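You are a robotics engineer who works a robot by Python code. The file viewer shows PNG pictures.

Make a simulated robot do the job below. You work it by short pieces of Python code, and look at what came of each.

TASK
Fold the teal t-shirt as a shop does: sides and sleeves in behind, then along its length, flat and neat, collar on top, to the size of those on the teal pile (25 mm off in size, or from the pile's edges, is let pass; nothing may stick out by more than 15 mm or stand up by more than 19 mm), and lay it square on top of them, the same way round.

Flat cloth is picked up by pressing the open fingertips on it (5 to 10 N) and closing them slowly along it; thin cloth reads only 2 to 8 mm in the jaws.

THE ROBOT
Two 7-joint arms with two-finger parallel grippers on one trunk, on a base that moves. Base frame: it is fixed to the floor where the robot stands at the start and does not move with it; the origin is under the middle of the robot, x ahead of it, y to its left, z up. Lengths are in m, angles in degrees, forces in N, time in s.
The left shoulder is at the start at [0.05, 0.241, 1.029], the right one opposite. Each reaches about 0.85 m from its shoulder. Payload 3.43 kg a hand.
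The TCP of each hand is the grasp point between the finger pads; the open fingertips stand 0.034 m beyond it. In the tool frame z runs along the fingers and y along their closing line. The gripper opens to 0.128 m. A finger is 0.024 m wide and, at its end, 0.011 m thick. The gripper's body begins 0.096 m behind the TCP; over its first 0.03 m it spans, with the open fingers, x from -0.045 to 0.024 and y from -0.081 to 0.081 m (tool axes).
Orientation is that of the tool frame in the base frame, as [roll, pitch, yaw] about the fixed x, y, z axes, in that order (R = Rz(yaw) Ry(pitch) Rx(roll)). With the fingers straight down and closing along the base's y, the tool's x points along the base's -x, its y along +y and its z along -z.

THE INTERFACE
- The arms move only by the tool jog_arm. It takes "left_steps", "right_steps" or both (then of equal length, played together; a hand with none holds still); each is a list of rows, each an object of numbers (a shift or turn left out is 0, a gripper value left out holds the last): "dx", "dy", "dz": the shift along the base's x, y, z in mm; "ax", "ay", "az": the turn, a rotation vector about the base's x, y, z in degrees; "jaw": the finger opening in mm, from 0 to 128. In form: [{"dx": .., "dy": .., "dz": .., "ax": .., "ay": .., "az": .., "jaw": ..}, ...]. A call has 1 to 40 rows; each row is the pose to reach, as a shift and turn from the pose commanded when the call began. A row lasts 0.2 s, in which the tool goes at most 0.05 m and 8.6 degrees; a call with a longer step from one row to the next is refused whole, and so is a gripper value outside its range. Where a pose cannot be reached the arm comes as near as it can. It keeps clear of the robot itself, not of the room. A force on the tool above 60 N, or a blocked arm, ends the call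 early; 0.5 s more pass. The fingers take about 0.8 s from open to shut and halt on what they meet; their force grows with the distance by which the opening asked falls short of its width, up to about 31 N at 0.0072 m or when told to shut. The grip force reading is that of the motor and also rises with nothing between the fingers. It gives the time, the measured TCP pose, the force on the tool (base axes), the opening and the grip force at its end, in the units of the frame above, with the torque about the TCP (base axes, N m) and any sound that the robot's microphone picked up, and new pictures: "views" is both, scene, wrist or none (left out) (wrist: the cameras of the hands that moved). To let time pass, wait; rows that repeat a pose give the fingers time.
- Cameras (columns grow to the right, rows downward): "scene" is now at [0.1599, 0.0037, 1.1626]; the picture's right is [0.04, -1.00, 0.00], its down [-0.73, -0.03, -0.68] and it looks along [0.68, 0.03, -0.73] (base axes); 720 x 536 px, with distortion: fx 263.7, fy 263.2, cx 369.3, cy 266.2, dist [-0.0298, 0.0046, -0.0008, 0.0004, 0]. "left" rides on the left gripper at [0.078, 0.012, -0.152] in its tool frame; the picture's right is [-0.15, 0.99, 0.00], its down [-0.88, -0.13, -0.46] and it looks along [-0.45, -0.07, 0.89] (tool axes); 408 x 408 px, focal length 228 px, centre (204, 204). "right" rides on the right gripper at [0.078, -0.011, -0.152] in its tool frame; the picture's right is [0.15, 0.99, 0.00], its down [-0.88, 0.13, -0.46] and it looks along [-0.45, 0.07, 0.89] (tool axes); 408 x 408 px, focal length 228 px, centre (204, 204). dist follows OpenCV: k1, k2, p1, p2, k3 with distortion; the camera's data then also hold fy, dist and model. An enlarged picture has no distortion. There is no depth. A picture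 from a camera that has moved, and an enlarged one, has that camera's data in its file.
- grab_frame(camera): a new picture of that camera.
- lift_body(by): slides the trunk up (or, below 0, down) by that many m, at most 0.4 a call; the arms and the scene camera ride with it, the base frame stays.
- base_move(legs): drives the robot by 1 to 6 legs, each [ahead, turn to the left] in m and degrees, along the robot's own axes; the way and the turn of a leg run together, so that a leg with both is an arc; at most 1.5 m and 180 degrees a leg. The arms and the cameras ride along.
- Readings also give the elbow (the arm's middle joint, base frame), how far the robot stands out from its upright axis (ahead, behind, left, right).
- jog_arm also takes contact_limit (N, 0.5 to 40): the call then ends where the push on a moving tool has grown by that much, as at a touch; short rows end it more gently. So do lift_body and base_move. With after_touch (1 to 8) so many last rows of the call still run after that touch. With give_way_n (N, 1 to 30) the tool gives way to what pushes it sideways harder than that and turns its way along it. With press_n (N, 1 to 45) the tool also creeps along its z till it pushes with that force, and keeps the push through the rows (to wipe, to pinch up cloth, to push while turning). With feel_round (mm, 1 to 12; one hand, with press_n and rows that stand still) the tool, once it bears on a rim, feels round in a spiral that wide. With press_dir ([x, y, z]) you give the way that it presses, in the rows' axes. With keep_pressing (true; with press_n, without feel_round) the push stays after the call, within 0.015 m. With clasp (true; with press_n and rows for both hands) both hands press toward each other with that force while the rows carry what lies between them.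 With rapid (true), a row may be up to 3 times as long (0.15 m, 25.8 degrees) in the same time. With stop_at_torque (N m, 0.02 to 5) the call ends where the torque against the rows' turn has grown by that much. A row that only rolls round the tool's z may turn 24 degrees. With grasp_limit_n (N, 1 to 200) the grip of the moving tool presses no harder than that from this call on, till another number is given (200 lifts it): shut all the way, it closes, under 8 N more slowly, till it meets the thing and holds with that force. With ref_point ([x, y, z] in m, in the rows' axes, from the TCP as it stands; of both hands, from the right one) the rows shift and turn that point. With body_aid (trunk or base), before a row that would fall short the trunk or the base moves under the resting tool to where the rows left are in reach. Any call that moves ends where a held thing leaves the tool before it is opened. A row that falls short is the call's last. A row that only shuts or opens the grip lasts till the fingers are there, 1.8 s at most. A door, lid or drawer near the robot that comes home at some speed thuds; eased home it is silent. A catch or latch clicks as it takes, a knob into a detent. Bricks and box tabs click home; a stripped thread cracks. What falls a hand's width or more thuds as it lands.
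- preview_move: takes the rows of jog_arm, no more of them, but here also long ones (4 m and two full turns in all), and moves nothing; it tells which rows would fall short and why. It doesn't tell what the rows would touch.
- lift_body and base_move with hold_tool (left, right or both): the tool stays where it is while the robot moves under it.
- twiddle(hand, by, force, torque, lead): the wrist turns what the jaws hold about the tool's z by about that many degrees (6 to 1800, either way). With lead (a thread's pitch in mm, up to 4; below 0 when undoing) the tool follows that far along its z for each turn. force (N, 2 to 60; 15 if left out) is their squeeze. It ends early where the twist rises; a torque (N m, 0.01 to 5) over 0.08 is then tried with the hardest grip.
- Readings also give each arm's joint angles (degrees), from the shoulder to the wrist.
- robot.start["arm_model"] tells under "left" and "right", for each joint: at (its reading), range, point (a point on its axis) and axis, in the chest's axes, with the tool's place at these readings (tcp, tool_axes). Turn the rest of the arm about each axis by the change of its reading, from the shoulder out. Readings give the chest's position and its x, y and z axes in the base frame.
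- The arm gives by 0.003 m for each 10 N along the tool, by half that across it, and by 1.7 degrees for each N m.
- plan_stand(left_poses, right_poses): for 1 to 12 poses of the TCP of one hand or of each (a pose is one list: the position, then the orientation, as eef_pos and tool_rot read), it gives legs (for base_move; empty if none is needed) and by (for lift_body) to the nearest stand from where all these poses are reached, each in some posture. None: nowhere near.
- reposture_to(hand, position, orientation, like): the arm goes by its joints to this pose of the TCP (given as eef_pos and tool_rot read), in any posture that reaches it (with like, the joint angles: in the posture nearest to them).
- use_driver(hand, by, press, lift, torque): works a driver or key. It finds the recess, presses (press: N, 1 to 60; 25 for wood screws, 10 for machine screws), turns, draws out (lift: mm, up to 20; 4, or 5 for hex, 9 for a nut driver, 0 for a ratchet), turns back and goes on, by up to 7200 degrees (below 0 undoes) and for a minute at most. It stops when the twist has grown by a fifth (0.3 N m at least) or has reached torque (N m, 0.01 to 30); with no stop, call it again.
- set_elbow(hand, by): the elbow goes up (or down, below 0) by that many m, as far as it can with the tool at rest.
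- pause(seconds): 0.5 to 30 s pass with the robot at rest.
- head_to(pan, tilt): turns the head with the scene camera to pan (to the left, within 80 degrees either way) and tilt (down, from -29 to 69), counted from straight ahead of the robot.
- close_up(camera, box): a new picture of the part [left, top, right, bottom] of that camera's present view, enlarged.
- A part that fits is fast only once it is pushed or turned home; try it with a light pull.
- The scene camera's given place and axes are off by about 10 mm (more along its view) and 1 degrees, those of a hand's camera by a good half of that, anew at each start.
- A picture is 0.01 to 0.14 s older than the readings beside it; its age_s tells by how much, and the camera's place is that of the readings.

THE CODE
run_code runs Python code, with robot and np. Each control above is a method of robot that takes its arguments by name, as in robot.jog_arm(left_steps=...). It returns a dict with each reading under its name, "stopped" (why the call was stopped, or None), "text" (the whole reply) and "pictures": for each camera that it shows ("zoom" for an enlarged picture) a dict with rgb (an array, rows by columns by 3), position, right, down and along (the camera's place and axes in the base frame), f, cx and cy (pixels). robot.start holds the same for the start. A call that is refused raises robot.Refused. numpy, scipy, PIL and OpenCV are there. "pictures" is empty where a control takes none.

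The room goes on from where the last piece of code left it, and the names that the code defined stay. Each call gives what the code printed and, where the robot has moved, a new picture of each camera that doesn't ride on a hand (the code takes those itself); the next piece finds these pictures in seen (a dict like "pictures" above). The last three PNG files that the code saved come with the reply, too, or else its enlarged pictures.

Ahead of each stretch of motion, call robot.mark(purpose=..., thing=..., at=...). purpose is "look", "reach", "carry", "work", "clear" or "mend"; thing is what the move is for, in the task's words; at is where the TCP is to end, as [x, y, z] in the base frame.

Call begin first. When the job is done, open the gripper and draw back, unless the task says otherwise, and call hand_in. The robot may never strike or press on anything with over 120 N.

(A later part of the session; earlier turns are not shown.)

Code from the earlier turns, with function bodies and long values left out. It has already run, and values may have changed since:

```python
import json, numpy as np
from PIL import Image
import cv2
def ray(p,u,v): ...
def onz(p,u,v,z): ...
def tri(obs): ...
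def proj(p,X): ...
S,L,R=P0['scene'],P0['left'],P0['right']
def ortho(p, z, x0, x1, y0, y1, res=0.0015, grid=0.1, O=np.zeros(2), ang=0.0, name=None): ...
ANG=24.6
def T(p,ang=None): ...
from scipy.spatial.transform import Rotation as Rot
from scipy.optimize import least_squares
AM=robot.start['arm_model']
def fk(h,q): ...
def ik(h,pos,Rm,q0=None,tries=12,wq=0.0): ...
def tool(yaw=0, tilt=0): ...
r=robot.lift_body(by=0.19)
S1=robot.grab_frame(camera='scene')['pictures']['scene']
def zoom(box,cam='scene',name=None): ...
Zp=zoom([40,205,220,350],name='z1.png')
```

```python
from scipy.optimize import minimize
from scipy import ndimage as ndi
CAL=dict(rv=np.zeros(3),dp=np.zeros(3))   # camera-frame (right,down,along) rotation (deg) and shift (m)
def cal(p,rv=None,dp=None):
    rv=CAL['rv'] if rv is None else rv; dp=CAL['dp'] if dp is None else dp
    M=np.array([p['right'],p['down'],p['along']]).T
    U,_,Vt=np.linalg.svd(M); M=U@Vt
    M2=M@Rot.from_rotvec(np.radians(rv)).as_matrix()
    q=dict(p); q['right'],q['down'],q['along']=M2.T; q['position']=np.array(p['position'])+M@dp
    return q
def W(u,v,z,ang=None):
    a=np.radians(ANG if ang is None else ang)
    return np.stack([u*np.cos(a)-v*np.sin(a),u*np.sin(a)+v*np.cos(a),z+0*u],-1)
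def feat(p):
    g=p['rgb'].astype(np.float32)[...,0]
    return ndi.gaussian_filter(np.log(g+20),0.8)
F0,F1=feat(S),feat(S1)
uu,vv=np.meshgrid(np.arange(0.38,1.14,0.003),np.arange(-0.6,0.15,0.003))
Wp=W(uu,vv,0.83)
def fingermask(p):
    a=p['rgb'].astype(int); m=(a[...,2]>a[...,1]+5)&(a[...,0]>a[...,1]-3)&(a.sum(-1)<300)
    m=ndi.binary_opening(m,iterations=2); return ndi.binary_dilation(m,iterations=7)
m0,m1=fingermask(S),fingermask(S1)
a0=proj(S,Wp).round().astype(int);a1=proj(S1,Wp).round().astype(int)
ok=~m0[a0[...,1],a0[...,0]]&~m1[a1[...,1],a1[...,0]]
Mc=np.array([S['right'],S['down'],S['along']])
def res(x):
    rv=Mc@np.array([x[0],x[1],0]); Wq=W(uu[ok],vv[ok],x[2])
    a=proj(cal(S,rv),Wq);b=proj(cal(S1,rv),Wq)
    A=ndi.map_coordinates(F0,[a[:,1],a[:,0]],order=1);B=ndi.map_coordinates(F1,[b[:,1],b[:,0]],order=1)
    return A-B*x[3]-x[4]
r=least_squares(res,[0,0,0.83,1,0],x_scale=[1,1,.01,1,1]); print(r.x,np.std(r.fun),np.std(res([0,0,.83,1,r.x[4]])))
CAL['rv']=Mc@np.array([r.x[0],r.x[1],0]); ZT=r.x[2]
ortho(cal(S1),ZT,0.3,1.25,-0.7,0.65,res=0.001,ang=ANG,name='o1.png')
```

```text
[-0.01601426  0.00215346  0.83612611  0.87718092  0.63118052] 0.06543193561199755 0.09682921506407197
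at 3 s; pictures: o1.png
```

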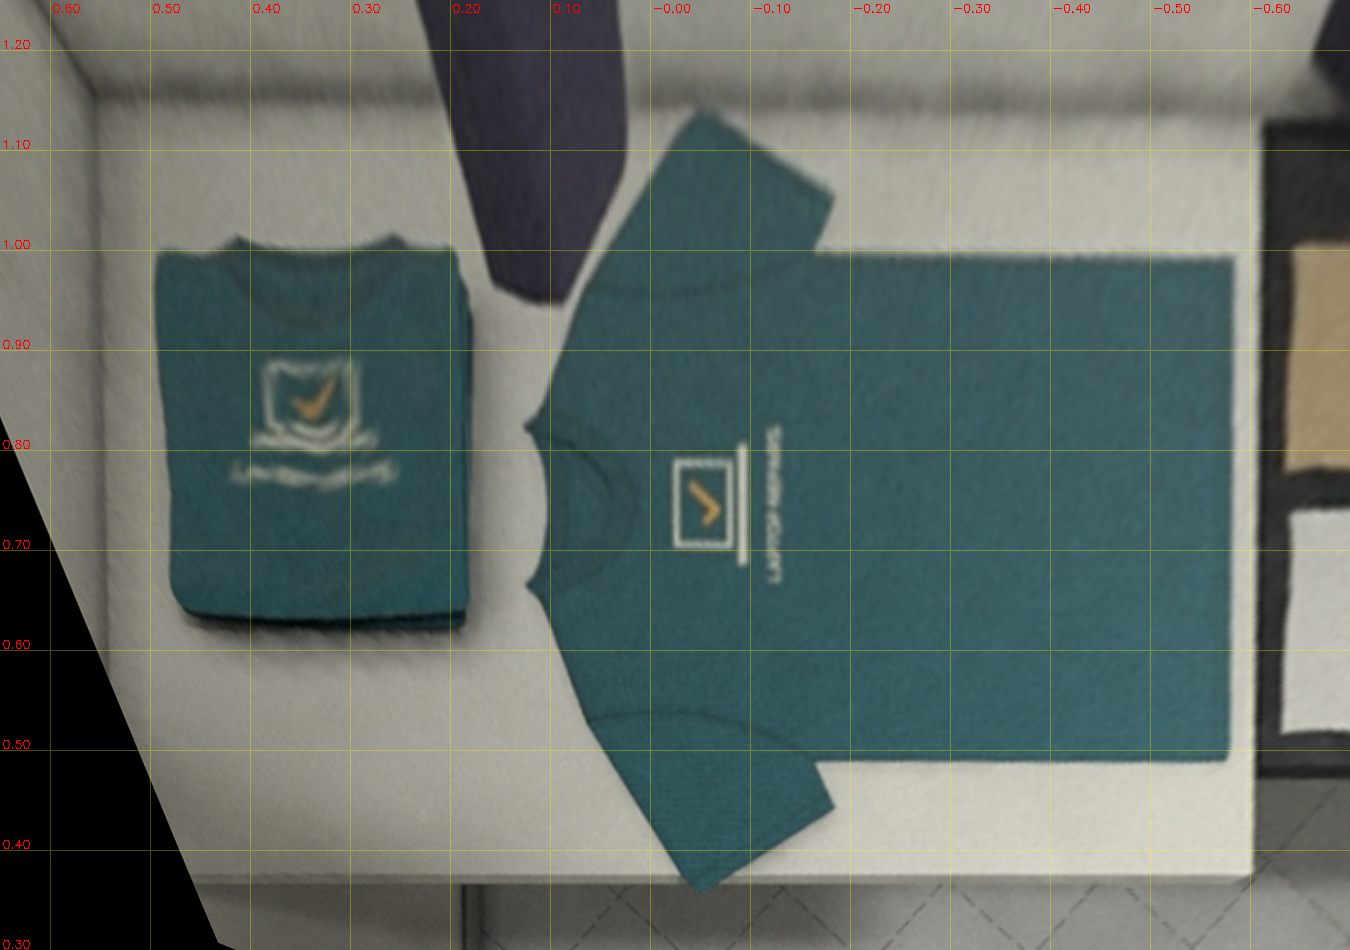

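```python
F0=F0.astype(float);F1=F1.astype(float)
def lsq(f,x0,steps):
    x0=np.array(x0,float); steps=np.array(steps,float)
    def jac(x):
        return np.stack([(f(x+np.eye(len(x))[i]*steps[i])-f(x-np.eye(len(x))[i]*steps[i]))/(2*steps[i]) for i in range(len(x))],1)
    return least_squares(f,x0,jac=jac,x_scale=steps)
r=lsq(res,[0,0,0.835,1,0],[.05,.05,.0005,.01,.01]); print(r.x,np.std(r.fun))
CAL['rv']=Mc@np.array([r.x[0],r.x[1],0]); ZT=r.x[2]
ortho(cal(S1),ZT,0.3,1.25,-0.7,0.65,res=0.001,ang=ANG,name='o1.png')
# pile top height from print
uu2,vv2=np.meshgrid(np.arange(0.70,0.90,0.002),np.arange(0.23,0.40,0.002))
out=[]
for z in np.arange(0.84,0.90,0.002):
    Wq=W(uu2,vv2,z).reshape(-1,3);a=proj(cal(S),Wq);b=proj(cal(S1),Wq)
    A=ndi.map_coordinates(F0,[a[:,1],a[:,0]],order=1);B=ndi.map_coordinates(F1,[b[:,1],b[:,0]],order=1)
    out.append((round(z,3),round(np.corrcoef(A,B)[0,1],3)))
print(out)
zp=max(out,key=lambda t:t[1])[0]
ortho(cal(Zp),zp,0.55,1.05,0.1,0.55,res=0.0005,grid=0.05,ang=ANG,name='o2.png')
```

```text
[-1.05325877  0.64886372  0.8313217   0.88728433  0.58981145] 0.039335822647888236
[(np.float64(0.84), np.float64(0.308)), (np.float64(0.842), np.float64(0.356)), (np.float64(0.844), np.float64(0.415)), (np.float64(0.846), np.float64(0.485)), (np.float64(0.848), np.float64(0.566)), (np.float64(0.85), np.float64(0.653)), (np.float64(0.852), np.float64(0.74)), (np.float64(0.854), np.float64(0.822)), (np.float64(0.856), np.float64(0.891)), (np.float64(0.858), np.float64(0.943)), (np.float64(0.86), np.float64(0.972)), (np.float64(0.862), np.float64(0.971)), (np.float64(0.864), np.float64(0.926)), (np.float64(0.866), np.float64(0.82)), (np.float64(0.868), np.float64(0.647)), (np.float64(0.87), np.float64(0.498)), (np.float64(0.872), np.float64(0.389)),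 (np.float64(0.874), np.float64(0.327)), (np.float64(0.876), np.float64(0.303)), (np.float64(0.878), np.float64(0.302)), (np.float64(0.88), np.float64(0.308)), (np.float64(0.882), np.float64(0.311)), (np.float64(0.884), np.float64(0.311)), (np.float64(0.886), np.float64(0.31)), (np.float64(0.888), np.float64(0.306)), (np.float64(0.89), np.float64(0.298)), (np.float64(0.892), np.float64(0.288)), (np.float64(0.894), np.float64(0.276)), (np.float64(0.896), np.float64(0.26)), (np.float64(0.898), np.float64(0.236)), (np.float64(0.9), np.float64(0.202))]
at 3 s; pictures: o1.png, o2.png
```

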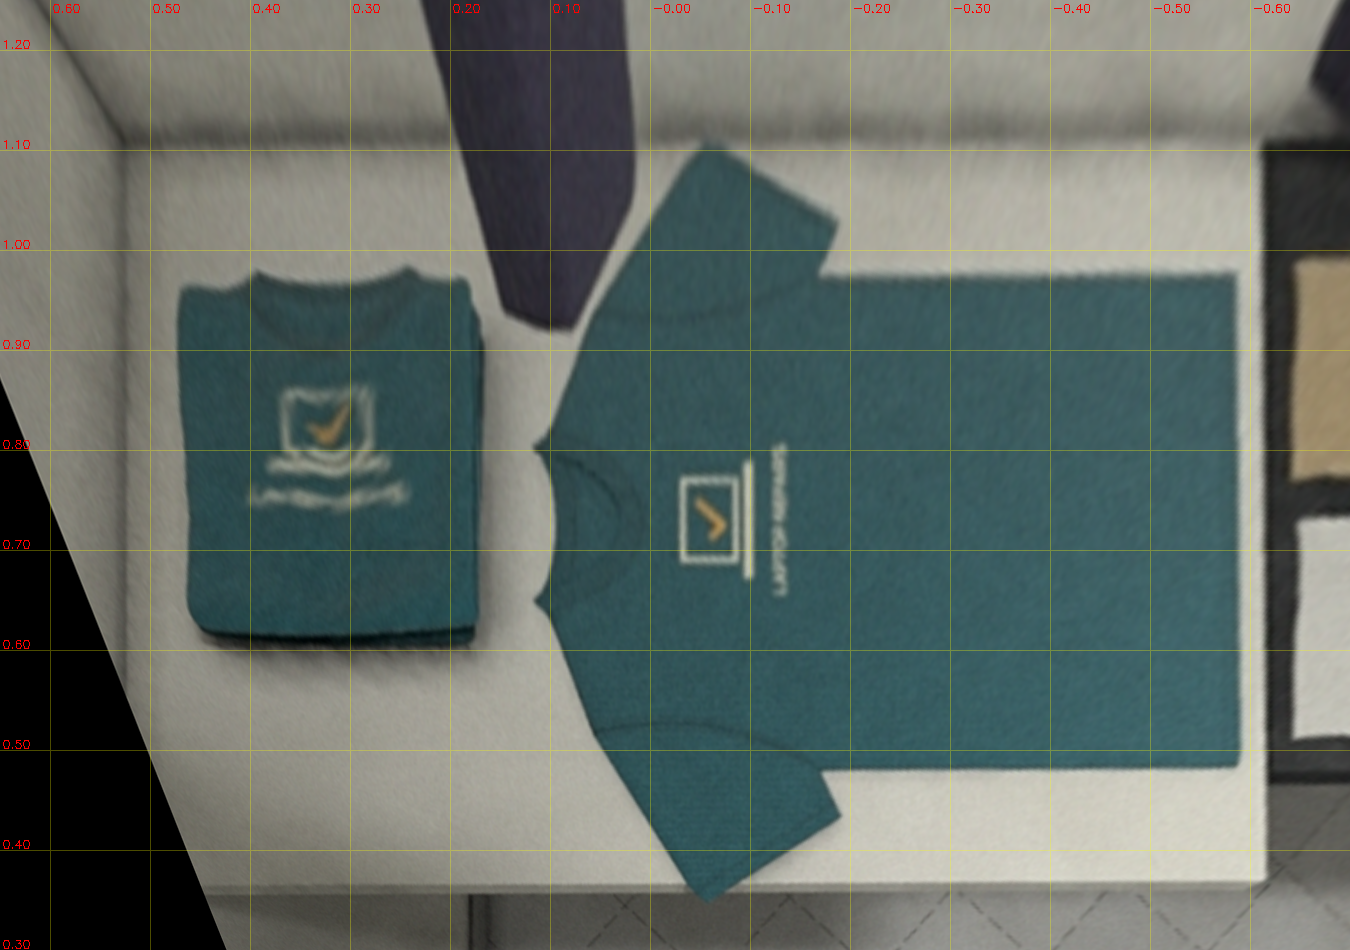

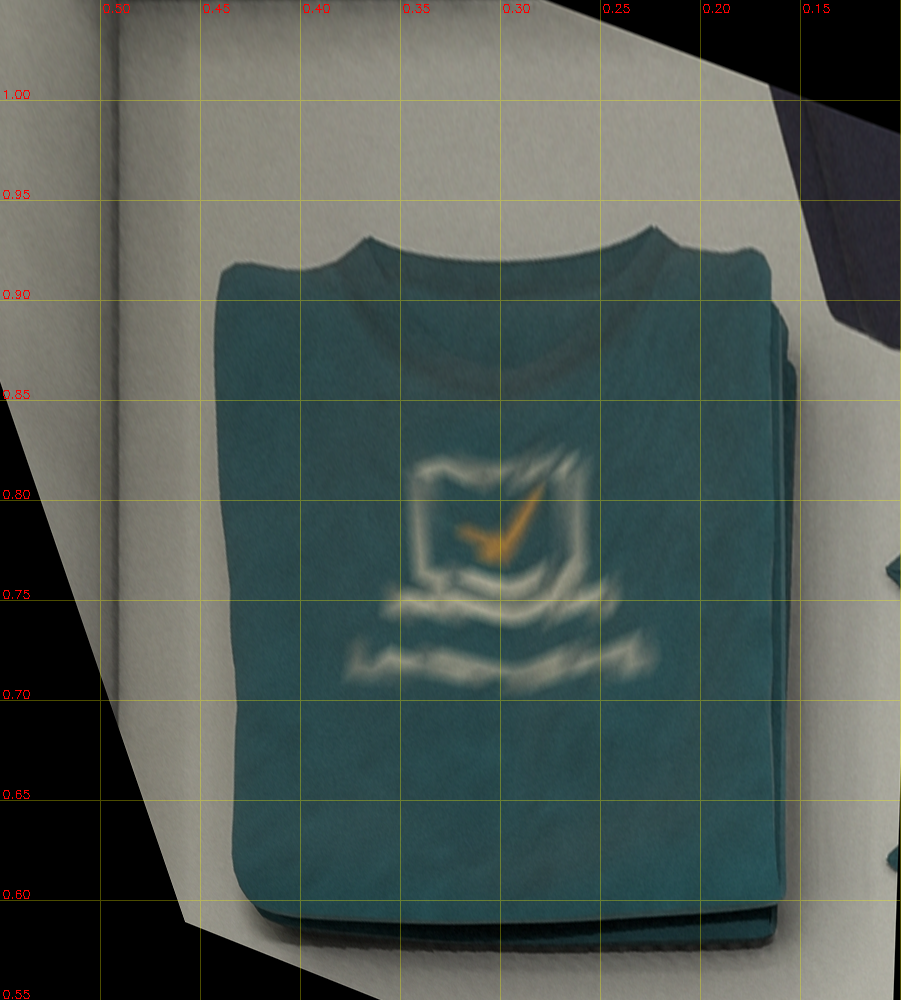

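```python
ANG=25.0
tgt=W(np.array(0.115),np.array(-0.258),0)[:2]
cur=np.array([0.0001,0.0036]); d=tgt-cur
a1=np.degrees(np.arctan2(d[1],d[0])); dist=np.linalg.norm(d)
print(tgt,a1,dist)
robot.mark(purpose="reach",thing="teal t-shirt",at=[float(tgt[0]+0.19),float(tgt[1]+0.24),1.303])
r=robot.base_move(legs=[[0,float(a1)],[float(dist),0],[0,float(ANG-a1)]])
print(r['text'])
S2=r['pictures']['scene']
ortho(cal(S2),ZT,0.3,1.25,-0.7,0.65,res=0.001,ang=ANG,name='o1.png')
```

```text
[ 0.21326091 -0.18522631] -41.53578444909273 0.2847682342591433
time: 9.8
left_eef_pos: [0.4022, 0.0514, 1.3035]
left_tool_rot: [-179.9, -0.1, -154.5]
left_force: [0.6, 1.3, -1.4]
left_moment: [-0.22, 0.15, -0.07]
left_opening: 0.1281
left_grip_force: 0.0
left_joint angles: [131.4, 35.1, -72.6, 105.0, -41.6, 115.1, -92.8]
left_elbow: [0.265, 0.279, 1.398]
right_eef_pos: [0.5175, -0.1413, 1.3272]
right_tool_rot: [179.8, -0.2, -154.6]
right_force: [-1.5, 1.9, 0.7]
right_moment: [-0.39, -0.27, -0.04]
right_opening: 0.1281
right_grip_force: 0.2
right_joint angles: [133.2, 23.7, -74.6, 92.8, -44.0, 115.2, -94.2]
right_elbow: [0.6, -0.394, 1.422]
trunk travel left (down, up): [-0.39, 0.011]
robot x, y, heading: [0.2174, -0.1888, 25.5]
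stands out: [0.34, 0.28, 0.47, 0.41]
chest position: [0.2171, -0.1905, 1.2184]
chest axes: [[0.9032, 0.4291, 0.0], [-0.4291, 0.9032, 0.0003], [0.0001, -0.0003, 1.0]]
head pan, tilt: [2.4, 47.0]
at 10 s; pictures: scene, o1.png
```

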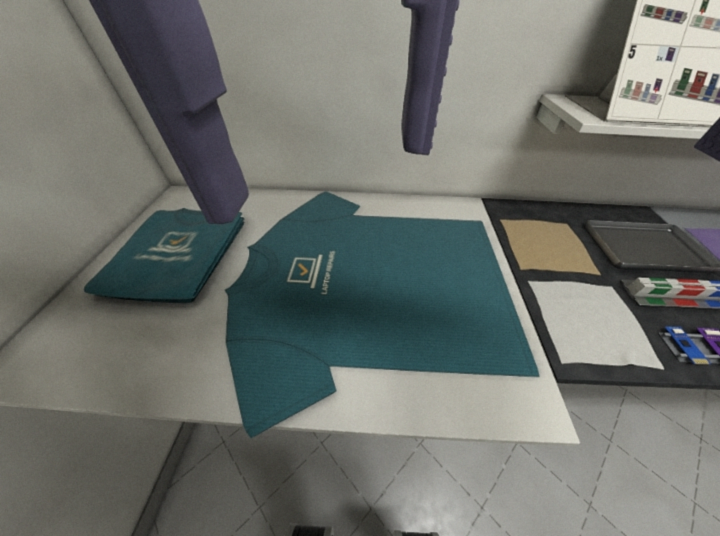

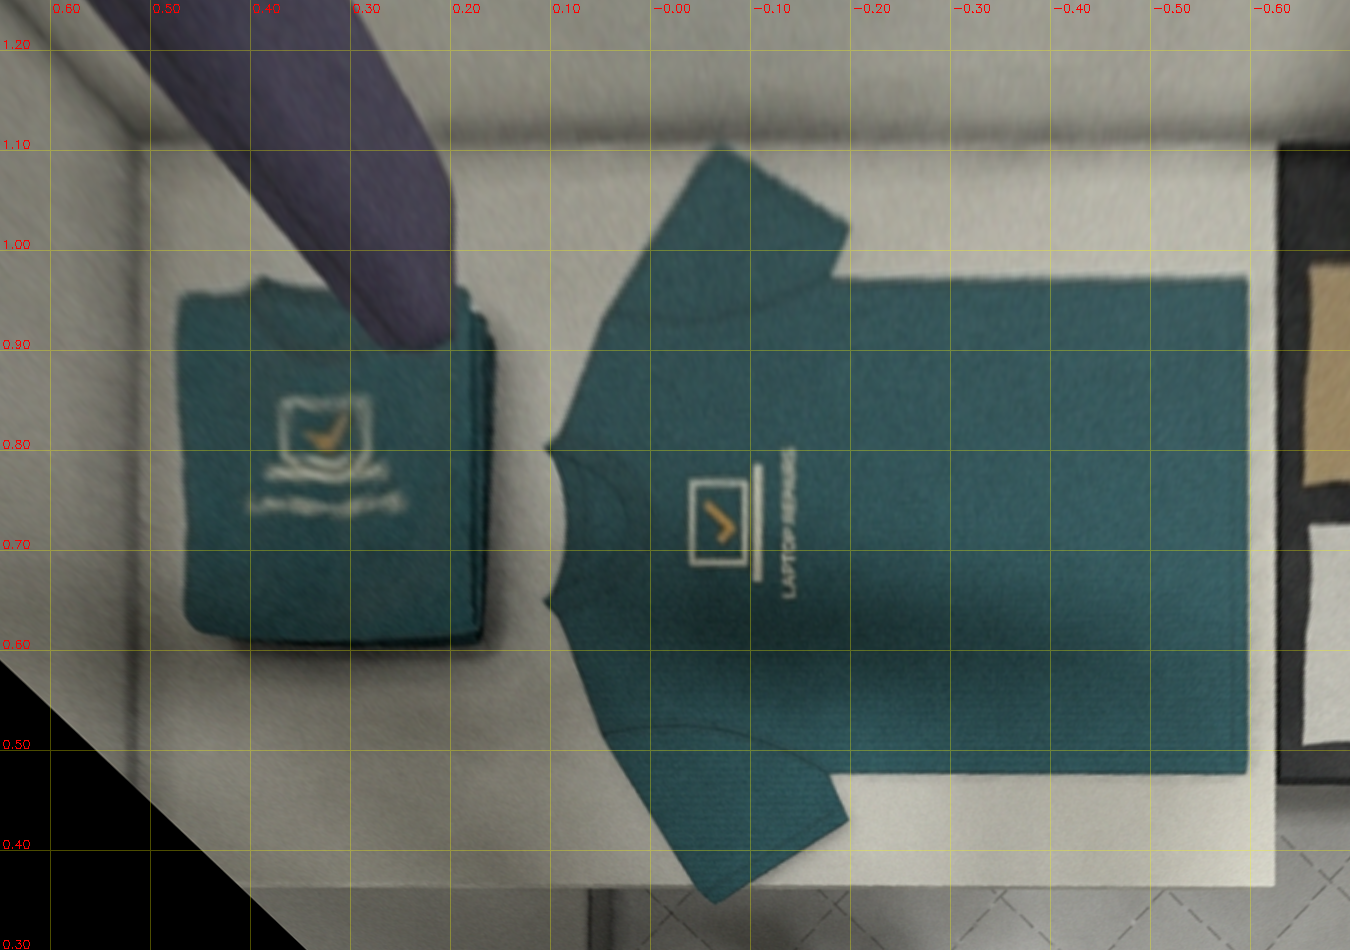

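```python
F2=feat(S2).astype(float); m2=fingermask(S2)
def hp(F): return F-ndi.gaussian_filter(F,8)
uu,vv=np.meshgrid(np.arange(0.38,1.09,0.003),np.arange(-0.61,0.13,0.003))
Wp=W(uu,vv,ZT)
def okm(p,m):
    a=proj(cal(p),Wp).round().astype(int); return ~m[a[...,1],a[...,0]]
ok0,ok1,ok2=okm(S,m0),okm(S1,m1),okm(S2,m2)
def samp(p,F,rv,dp,z):
    a=proj(cal(p,rv,dp),W(uu,vv,z)); A=ndi.map_coordinates(F,[a[...,1],a[...,0]],order=1); return A
def res3(x):
    rv=Mc@x[:3]; dp=Mc@np.array([x[3],x[4],0])
    A,B,C=[samp(p,F,rv,dp,x[5]) for p,F in((S,F0),(S1,F1),(S2,F2))]
    d1=(A-B)*(ok0&ok1); d2=(C-B)*(ok2&ok1)
    return np.r_[(d1-ndi.gaussian_filter(d1,8))[ok0&ok1],(d2-ndi.gaussian_filter(d2,8))[ok2&ok1]]
r=lsq(res3,[-1.05,0.65,0,0,0,ZT],[.05,.05,.05,.0005,.0005,.0005]); print(r.x,np.std(r.fun))
CAL['rv']=Mc@r.x[:3]; CAL['dp']=Mc@np.array([r.x[3],r.x[4],0]); ZT=r.x[5]
ortho(cal(S2),ZT,0.3,1.25,-0.7,0.65,res=0.001,ang=ANG,name='o1.png')
Zh=zoom([480,320,570,390],name='z1.png')
Zs=zoom([200,270,300,350],name='z2.png')
```

```text
[-0.99286039  0.67254386 -0.94629076  0.00569499  0.00390019  0.83203405] 0.028386296732205517
at 10 s; pictures: o1.png, z1.png, z2.png
```

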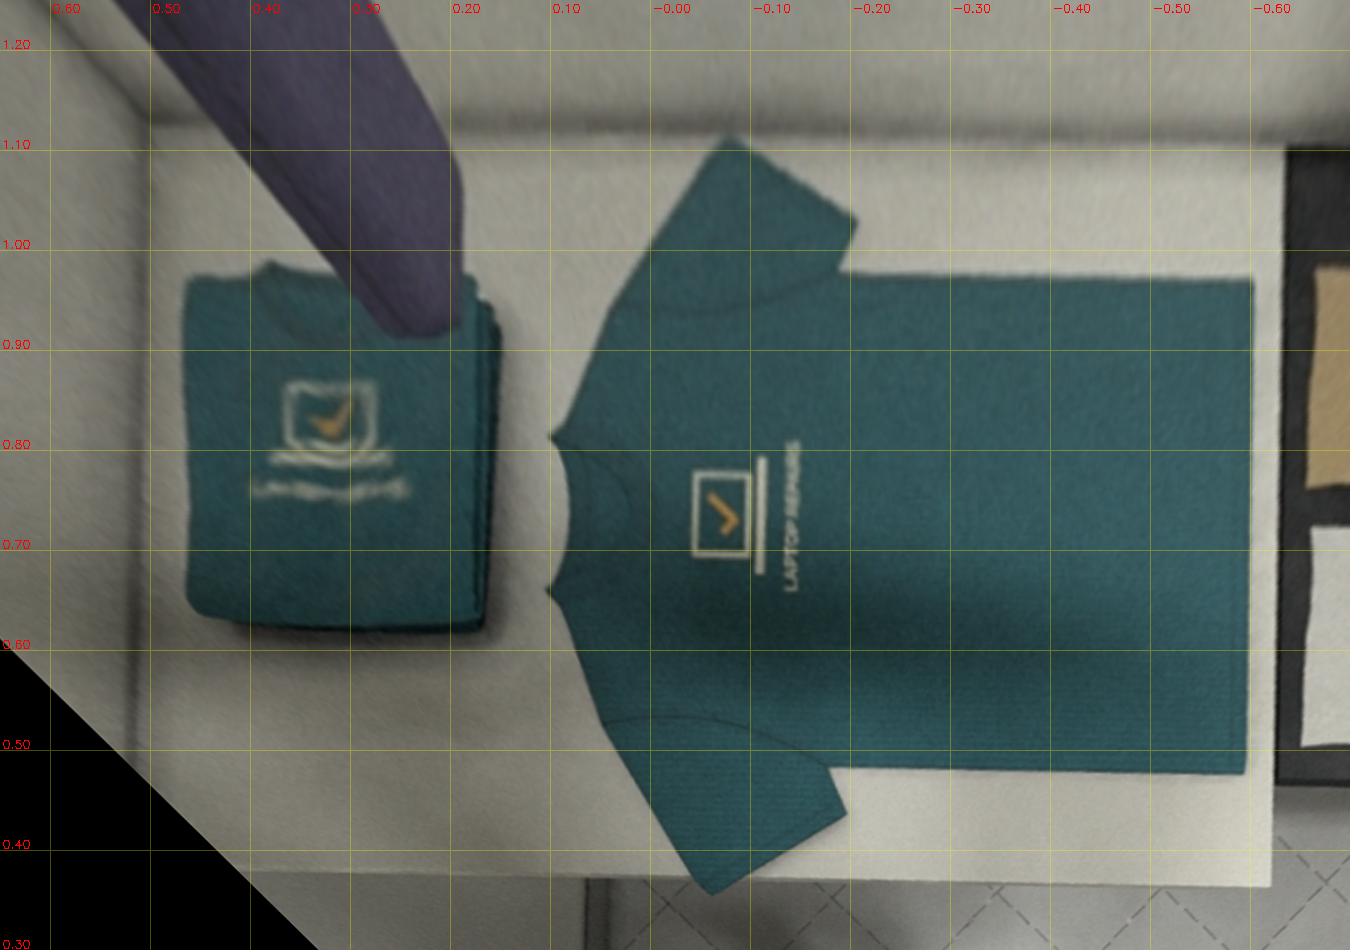

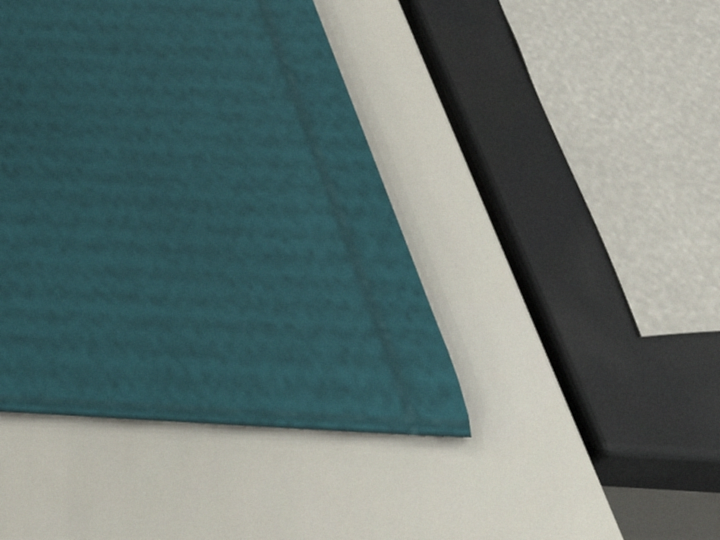

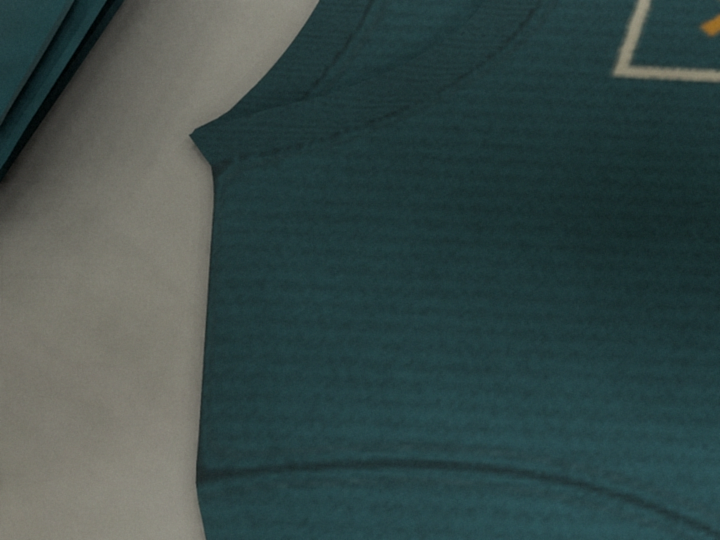

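```python
ANG=24.05
def mosaic(z,u0,u1,v0,v1,res=0.001,grid=0.05,name='o1.png',n=(2,3),gain=1.0):
    base=cal(robot.grab_frame(camera='scene')['pictures']['scene'])
    H=len(np.arange(u1,u0,-res));Wd=len(np.arange(v1,v0,-res))
    out=ortho(base,z,u0,u1,v0,v1,res=res,grid=0,ang=ANG)
    us=np.linspace(u0,u1,n[0]+1);vs=np.linspace(v0,v1,n[1]+1)
    V,U=np.meshgrid(np.arange(v1,v0,-res),np.arange(u1,u0,-res))
    for i in range(n[0]):
        for j in range(n[1]):
            c=proj(base,W(np.array([us[i],us[i],us[i+1],us[i+1]]),np.array([vs[j],vs[j+1],vs[j],vs[j+1]]),z))
            b=[max(0,c[:,0].min()-6),max(0,c[:,1].min()-6),min(720,c[:,0].max()+6),min(536,c[:,1].max()+6)]
            if b[2]-b[0]<10 or b[3]-b[1]<10: continue
            im=ortho(cal(zoom(b)),z,u0,u1,v0,v1,res=res,grid=0,ang=ANG)
            m=(U>=us[i])&(U<=us[i+1])&(V>=vs[j])&(V<=vs[j+1])&(im.sum(-1)>0)
            out[m]=im[m]
    raw=out.copy()
    im=np.clip(255*(out/255.)**(1/gain),0,255).astype(np.uint8); ov=im.copy()
    if grid:
        for g in np.arange(np.ceil(u0/grid)*grid,u1,grid):
            r_=int(round((u1-g)/res)); cv2.line(ov,(0,r_),(Wd,r_),(255,255,0),1)
            for a in(im,ov): cv2.putText(a,f'{g:.2f}',(2,r_-2),0,0.4,(255,0,0),1)
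        for g in np.arange(np.ceil(v0/grid)*grid,v1,grid):
            c_=int(round((v1-g)/res)); cv2.line(ov,(c_,0),(c_,H),(255,255,0),1)
            for a in(im,ov): cv2.putText(a,f'{g:.2f}',(c_+2,12),0,0.4,(255,0,0),1)
    Image.fromarray(cv2.addWeighted(im,0.78,ov,0.22,0)).save(name)
    return raw
M0=mosaic(ZT,0.3,1.15,-0.65,0.2,gain=1.3)
teal=(M0[...,0].astype(int)<0.8*M0[...,1])
def edges_u(mask,v,u1=1.15,v1=0.2,res=0.001):
    c=int(round((v1-v)/res)); i=np.where(mask[:,c])[0]; return round(u1-i.max()*res,4),round(u1-i.min()*res,4)
def edges_v(mask,u,u1=1.15,v1=0.2,res=0.001,vmax=0.13):
    r_=int(round((u1-u)/res)); i=np.where(mask[r_])[0]; i=i[v1-i*res<vmax]; return round(v1-i.max()*res,4),round(v1-i.min()*res,4)
teal=ndi.binary_opening(teal,iterations=1)
for v in [-0.57,-0.5,-0.4,-0.3,-0.2,-0.05,0.05]: print(v,edges_u(teal,v))
for u in [0.56,0.59,0.62,0.655,0.73,0.81,0.84,0.87,0.9]: print(u,edges_v(teal,u))
```

```text
-0.57 (np.float64(0.485), np.float64(0.978))
-0.5 (np.float64(0.485), np.float64(0.978))
-0.4 (np.float64(0.486), np.float64(0.978))
-0.3 (np.float64(0.486), np.float64(0.978))
-0.2 (np.float64(0.486), np.float64(0.978))
-0.05 (np.float64(0.36), np.float64(1.101))
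0.05 (np.float64(0.513), np.float64(0.948))
0.56 (np.float64(-0.588), np.float64(0.069))
0.59 (np.float64(-0.587), np.float64(0.08))
0.62 (np.float64(-0.587), np.float64(0.091))
0.655 (np.float64(-0.587), np.float64(0.113))
0.73 (np.float64(-0.588), np.float64(0.092))
0.81 (np.float64(-0.588), np.float64(0.113))
0.84 (np.float64(-0.588), np.float64(0.092))
0.87 (np.float64(-0.588), np.float64(0.08))
0.9 (np.float64(-0.588), np.float64(0.069))
at 10 s; pictures: o1.png
```

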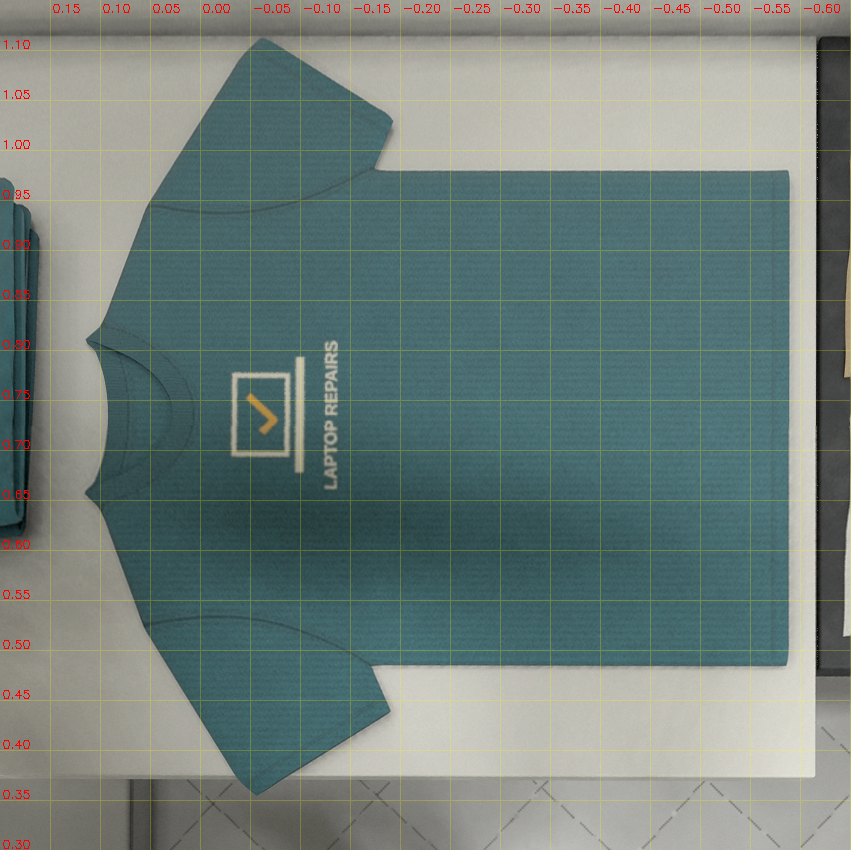

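```python
from scipy.spatial.transform import Slerp
from scipy.interpolate import PchipInterpolator
RT=Rot.from_euler('z',ANG,degrees=True).as_matrix()
ST={}
def upd(r):
    ST.update({k:v for k,v in r.items() if k!='pictures'}); return r
upd(robot.grab_frame(camera='scene'))
def pose(h):
    return np.array(ST[h+'_eef_pos']),Rot.from_euler('xyz',ST[h+'_tool_rot'],degrees=True).as_matrix()
def tipT(h):
    p,Rm=pose(h); return T(p+0.034*Rm[:,2])
def mk(tip,Rt,jaw=None):
    # fingertip point (table frame) + orientation (table frame) -> base TCP pose
    Rb=RT@Rt; return (RT@np.array(tip,float)-0.034*Rb[:,2],Rb,jaw)
def rows(h,poses):
    p0,R0=pose(h); out=[]
    for p,Rb,j in poses:
        d=(p-p0)*1000; a=np.degrees(Rot.from_matrix(Rb@R0.T).as_rotvec())
        row=dict(dx=float(d[0]),dy=float(d[1]),dz=float(d[2]),ax=float(a[0]),ay=float(a[1]),az=float(a[2]))
        if j is not None: row['jaw']=float(j)
        out.append(row)
    return out
def ease(n):
    t=np.arange(1,n+1)/n; return 0.5*t+0.5*(3*t*t-2*t**3)
def curR(h): return RT.T@pose(h)[1]
def spline(h,keys,n,s=None):
    # keys: list of (t, tip, Rt, jaw) with t in (0,1]; starts from the present pose
    ts=[0]+[k[0] for k in keys]; P=np.array([tipT(h)]+[k[1] for k in keys],float)
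    sl=Slerp(ts,Rot.from_matrix([curR(h)]+[k[2] for k in keys])); pc=PchipInterpolator(ts,P)
    js=[k[3] for k in keys]
    out=[]
    for t in (ease(n) if s is None else s):
        t=min(t,1.0)
        j=None if js[0] is None else float(np.interp(t,ts,[ST[h+'_opening']*1000]+js).clip(0,128))
        out.append(mk(pc(t),sl(t).as_matrix(),j))
    return out
def show(r=None):
    if r is not None: upd(r); print('stopped:',r.get('stopped'))
    for h in('left','right'):
        z=curR(h)[:,2]
        print(h,'tip',tipT(h).round(4),'z',z.round(2),'F',T(ST[h+'_force']).round(1),'open',ST[h+'_opening'],'grip',ST[h+'_grip_force'],'elbow',T(ST[h+'_elbow']).round(2),ST[h+'_joint angles'])
    print('t',ST['time'],'chest',T(ST['chest position']).round(3))
show()
UF=0.593; VL=0.052; VR=-0.568
pl=spline('left',[(0.55,[0.52,0.0,1.05],tool(60),70),(1,[UF,VL,ZT+0.035],tool(90),50)],16)
pr=spline('right',[(0.55,[0.53,-0.51,1.06],tool(-60),70),(1,[UF,VR,ZT+0.035],tool(-90),50)],16)
print(robot.preview_move(left_steps=rows('left',pl),right_steps=rows('right',pr))['text'])
print([round(np.linalg.norm(a[0]-b[0]),3) for a,b in zip(pr[1:],pr)])
```

```text
Traceback (most recent call last):
  File "code13", line 43, in <module>
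    show()
    ~~~~^^
  File "code13", line 40, in show
    z=curR(h)[:,2]
      ~~~~^^^
  File "code13", line 25, in curR
    def curR(h): return RT.T@pose(h)[1]
                             ~~~~^^^
  File "code13", line 9, in pose
    return np.array(ST[h+'_eef_pos']),Rot.from_euler('xyz',ST[h+'_tool_rot'],degrees=True).as_matrix()
                    ~~^^^^^^^^^^^^^^
KeyError: 'left_eef_pos'
at 10 s; pictures: none, as the robot has not moved
```

```python
ST.update({'time':9.8,'left_eef_pos':[0.4022,0.0514,1.3035],'left_tool_rot':[-179.9,-0.1,-154.5],'left_force':[0.6,1.3,-1.4],'left_opening':0.128,'left_grip_force':0,'left_joint angles':[131.4,35.1,-72.6,105.0,-41.6,115.1,-92.8],'left_elbow':[0.265,0.279,1.398],
'right_eef_pos':[0.5175,-0.1413,1.3272],'right_tool_rot':[179.8,-0.2,-154.6],'right_force':[-1.5,1.9,0.7],'right_opening':0.128,'right_grip_force':0.2,'right_joint angles':[133.2,23.7,-74.6,92.8,-44.0,115.2,-94.2],'right_elbow':[0.6,-0.394,1.422],'chest position':[0.2171,-0.1905,1.2184]})
show()
UF=0.593; VL=0.052; VR=-0.568
pl=spline('left',[(0.55,[0.52,0.0,1.05],tool(55),70),(1,[UF,VL,ZT+0.035],tool(90),50)],16)
pr=spline('right',[(0.55,[0.53,-0.51,1.06],tool(-55),70),(1,[UF,VR,ZT+0.035],tool(-90),50)],16)
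print(robot.preview_move(left_steps=rows('left',pl),right_steps=rows('right',pr))['text'])
print([round(np.linalg.norm(a[0]-b[0]),3) for a,b in zip(pr[1:],pr)])
```

```text
left tip [ 0.3882 -0.117   1.2695] z [-0. -0. -1.] F [ 1.1  0.9 -1.4] open 0.128 grip 0 elbow [0.36 0.15 1.4 ] [131.4, 35.1, -72.6, 105.0, -41.6, 115.1, -92.8]
right tip [ 0.4149 -0.3398  1.2932] z [-0.  0. -1.] F [-0.6  2.3  0.7] open 0.128 grip 0.2 elbow [ 0.39 -0.6   1.42] [133.2, 23.7, -74.6, 92.8, -44.0, 115.2, -94.2]
t 9.8 chest [ 0.121 -0.262  1.218]
every row is in reach
[np.float64(0.029), np.float64(0.034), np.float64(0.038), np.float64(0.04), np.float64(0.041), np.float64(0.041), np.float64(0.04), np.float64(0.039), np.float64(0.037), np.float64(0.035), np.float64(0.033), np.float64(0.029), np.float64(0.026), np.float64(0.021), np.float64(0.017)]
at 10 s; pictures: scene
```

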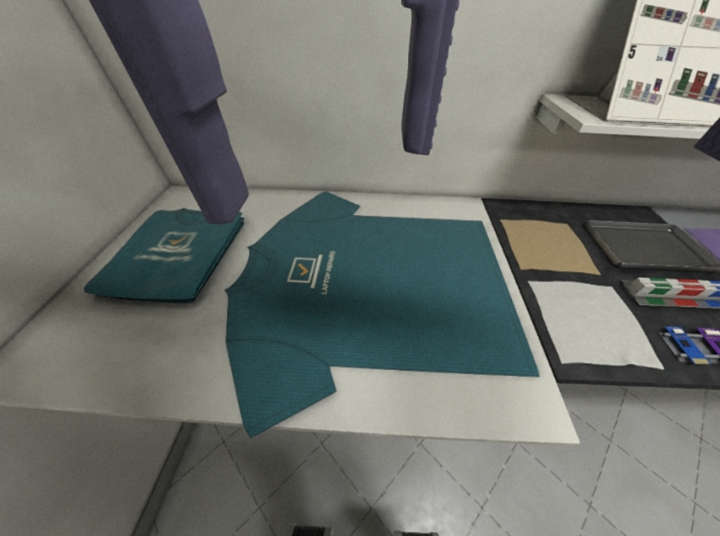

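```python
robot.mark(purpose="reach",thing="teal t-shirt, near fold line at shoulder and hem",at=[float(x) for x in pl[-1][0]])
r=robot.jog_arm(left_steps=rows('left',pl),right_steps=rows('right',pr),views='both'); show(r)
PA=r['pictures']
def draw(p,pts,scale=2,col=(255,0,0)):
    im=cv2.resize(p['rgb'],None,fx=scale,fy=scale,interpolation=cv2.INTER_CUBIC)
    for X in pts:
        u,v=proj(p,X); cv2.drawMarker(im,(int((u+.5)*scale),int((v+.5)*scale)),col,0,10,1)
    return im
def Wp3(u,v,z): return RT@np.array([u,v,z])
marks=[Wp3(0.657,0.114,ZT),Wp3(0.524,0.056,ZT),Wp3(0.485,-0.587,ZT),Wp3(UF,VL,ZT),Wp3(UF,VR,ZT),Wp3(UF,-0.588,ZT),Wp3(UF,0.081,ZT)]
def tips(h):
    p,Rm=pose(h); o=ST[h+'_opening']/2
    return [p+Rm@np.array([sx*0.012,sy*o,0.034]) for sx in(-1,1) for sy in(-1,1)]
Image.fromarray(np.hstack([draw(PA[h],marks+tips(h)) for h in('left','right')])).save('w.png')
Image.fromarray(draw(cal(PA['scene']),marks+tips('left')+tips('right'))).save('s.png')
```

```text
stopped: None
left tip [0.5928 0.0529 0.8665] z [-0.  0. -1.] F [ 1.5 -0.9  0.8] open 0.0504 grip 0.0 elbow [0.36 0.22 1.24] [98.9, 51.8, -117.2, 95.0, -86.0, 69.4, -50.2]
right tip [ 0.5935 -0.5679  0.8669] z [-0.   -0.01 -1.  ] F [2.2 8.  1.6] open 0.0542 grip 0.1 elbow [ 0.37 -0.74  1.25] [101.4, 54.5, -120.4, 98.0, -86.1, 68.7, -47.8]
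t 13.8 chest [ 0.121 -0.262  1.218]
at 14 s; pictures: scene, w.png, s.png
```

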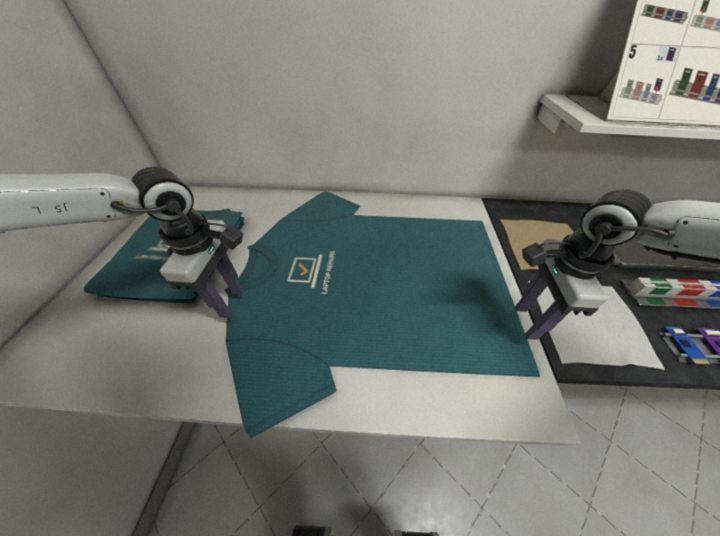

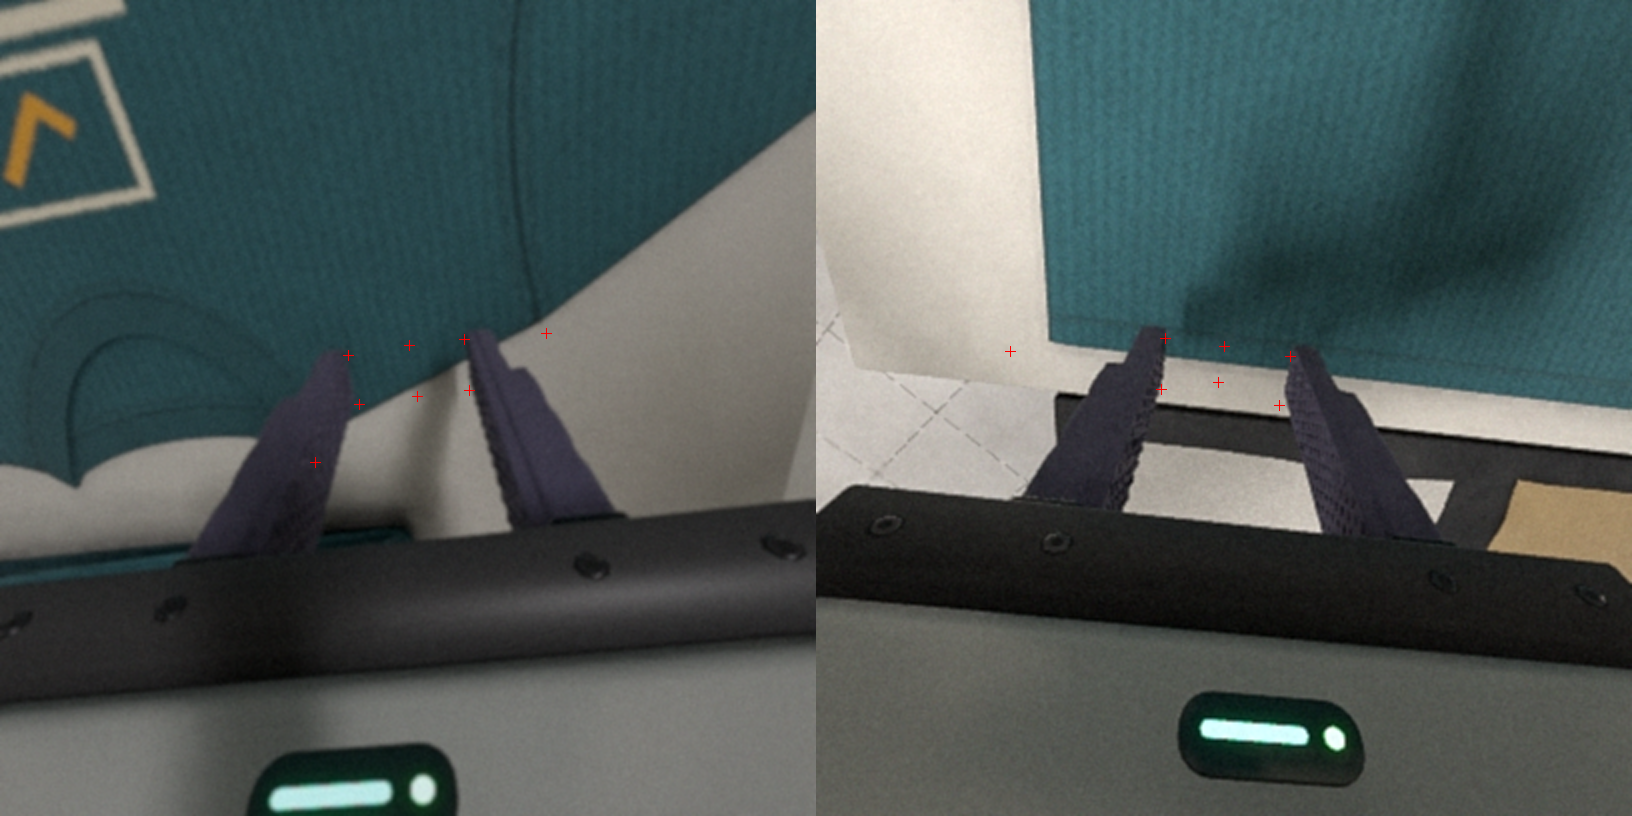

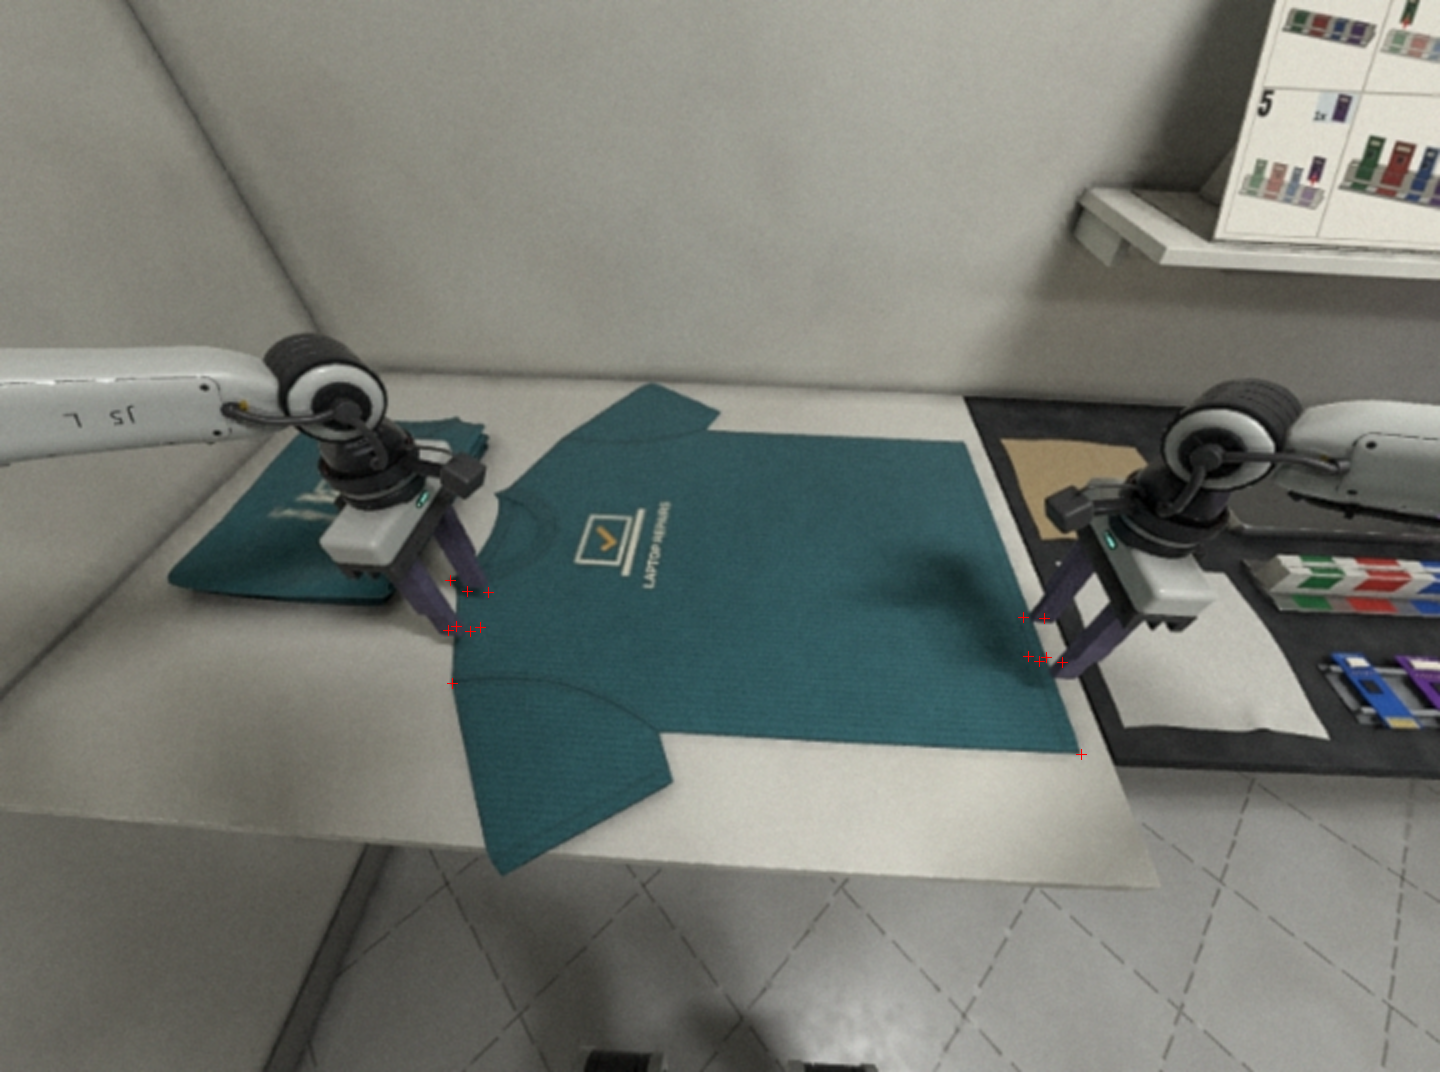

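```python
PB={c:robot.grab_frame(camera=c)['pictures'][c] for c in('left','right','scene')}
for h in('left','right'):
    p=PB[h]; print(h,T(p['position']).round(4),T(p['along']).round(3),T(p['right']).round(3),p['f'],p['age_s'])
a=ortho(PB['left'],ZT,0.35,0.85,-0.15,0.25,res=0.0006,grid=0.05,ang=ANG)
b=ortho(PB['right'],ZT,0.35,0.85,-0.75,-0.35,res=0.0006,grid=0.05,ang=ANG)
Image.fromarray(np.hstack([a,b[:a.shape[0]]])).save('w.png')
Zl=cal(zoom([195,270,275,330])); Zr=cal(zoom([490,290,570,350]))
Image.fromarray(np.hstack([draw(Zl,tips('left'),1),draw(Zr,tips('right'),1)])).save('s.png')
```

```text
left [ 0.5817 -0.024   1.0526] [ 0.068  0.451 -0.89 ] [-0.989  0.147 -0.001] 228.1 0.037
right [ 0.5824 -0.4903  1.053 ] [ 0.066 -0.454 -0.888] [ 0.989  0.149 -0.003] 228.1 0.05
at 14 s; pictures: w.png, s.png
```

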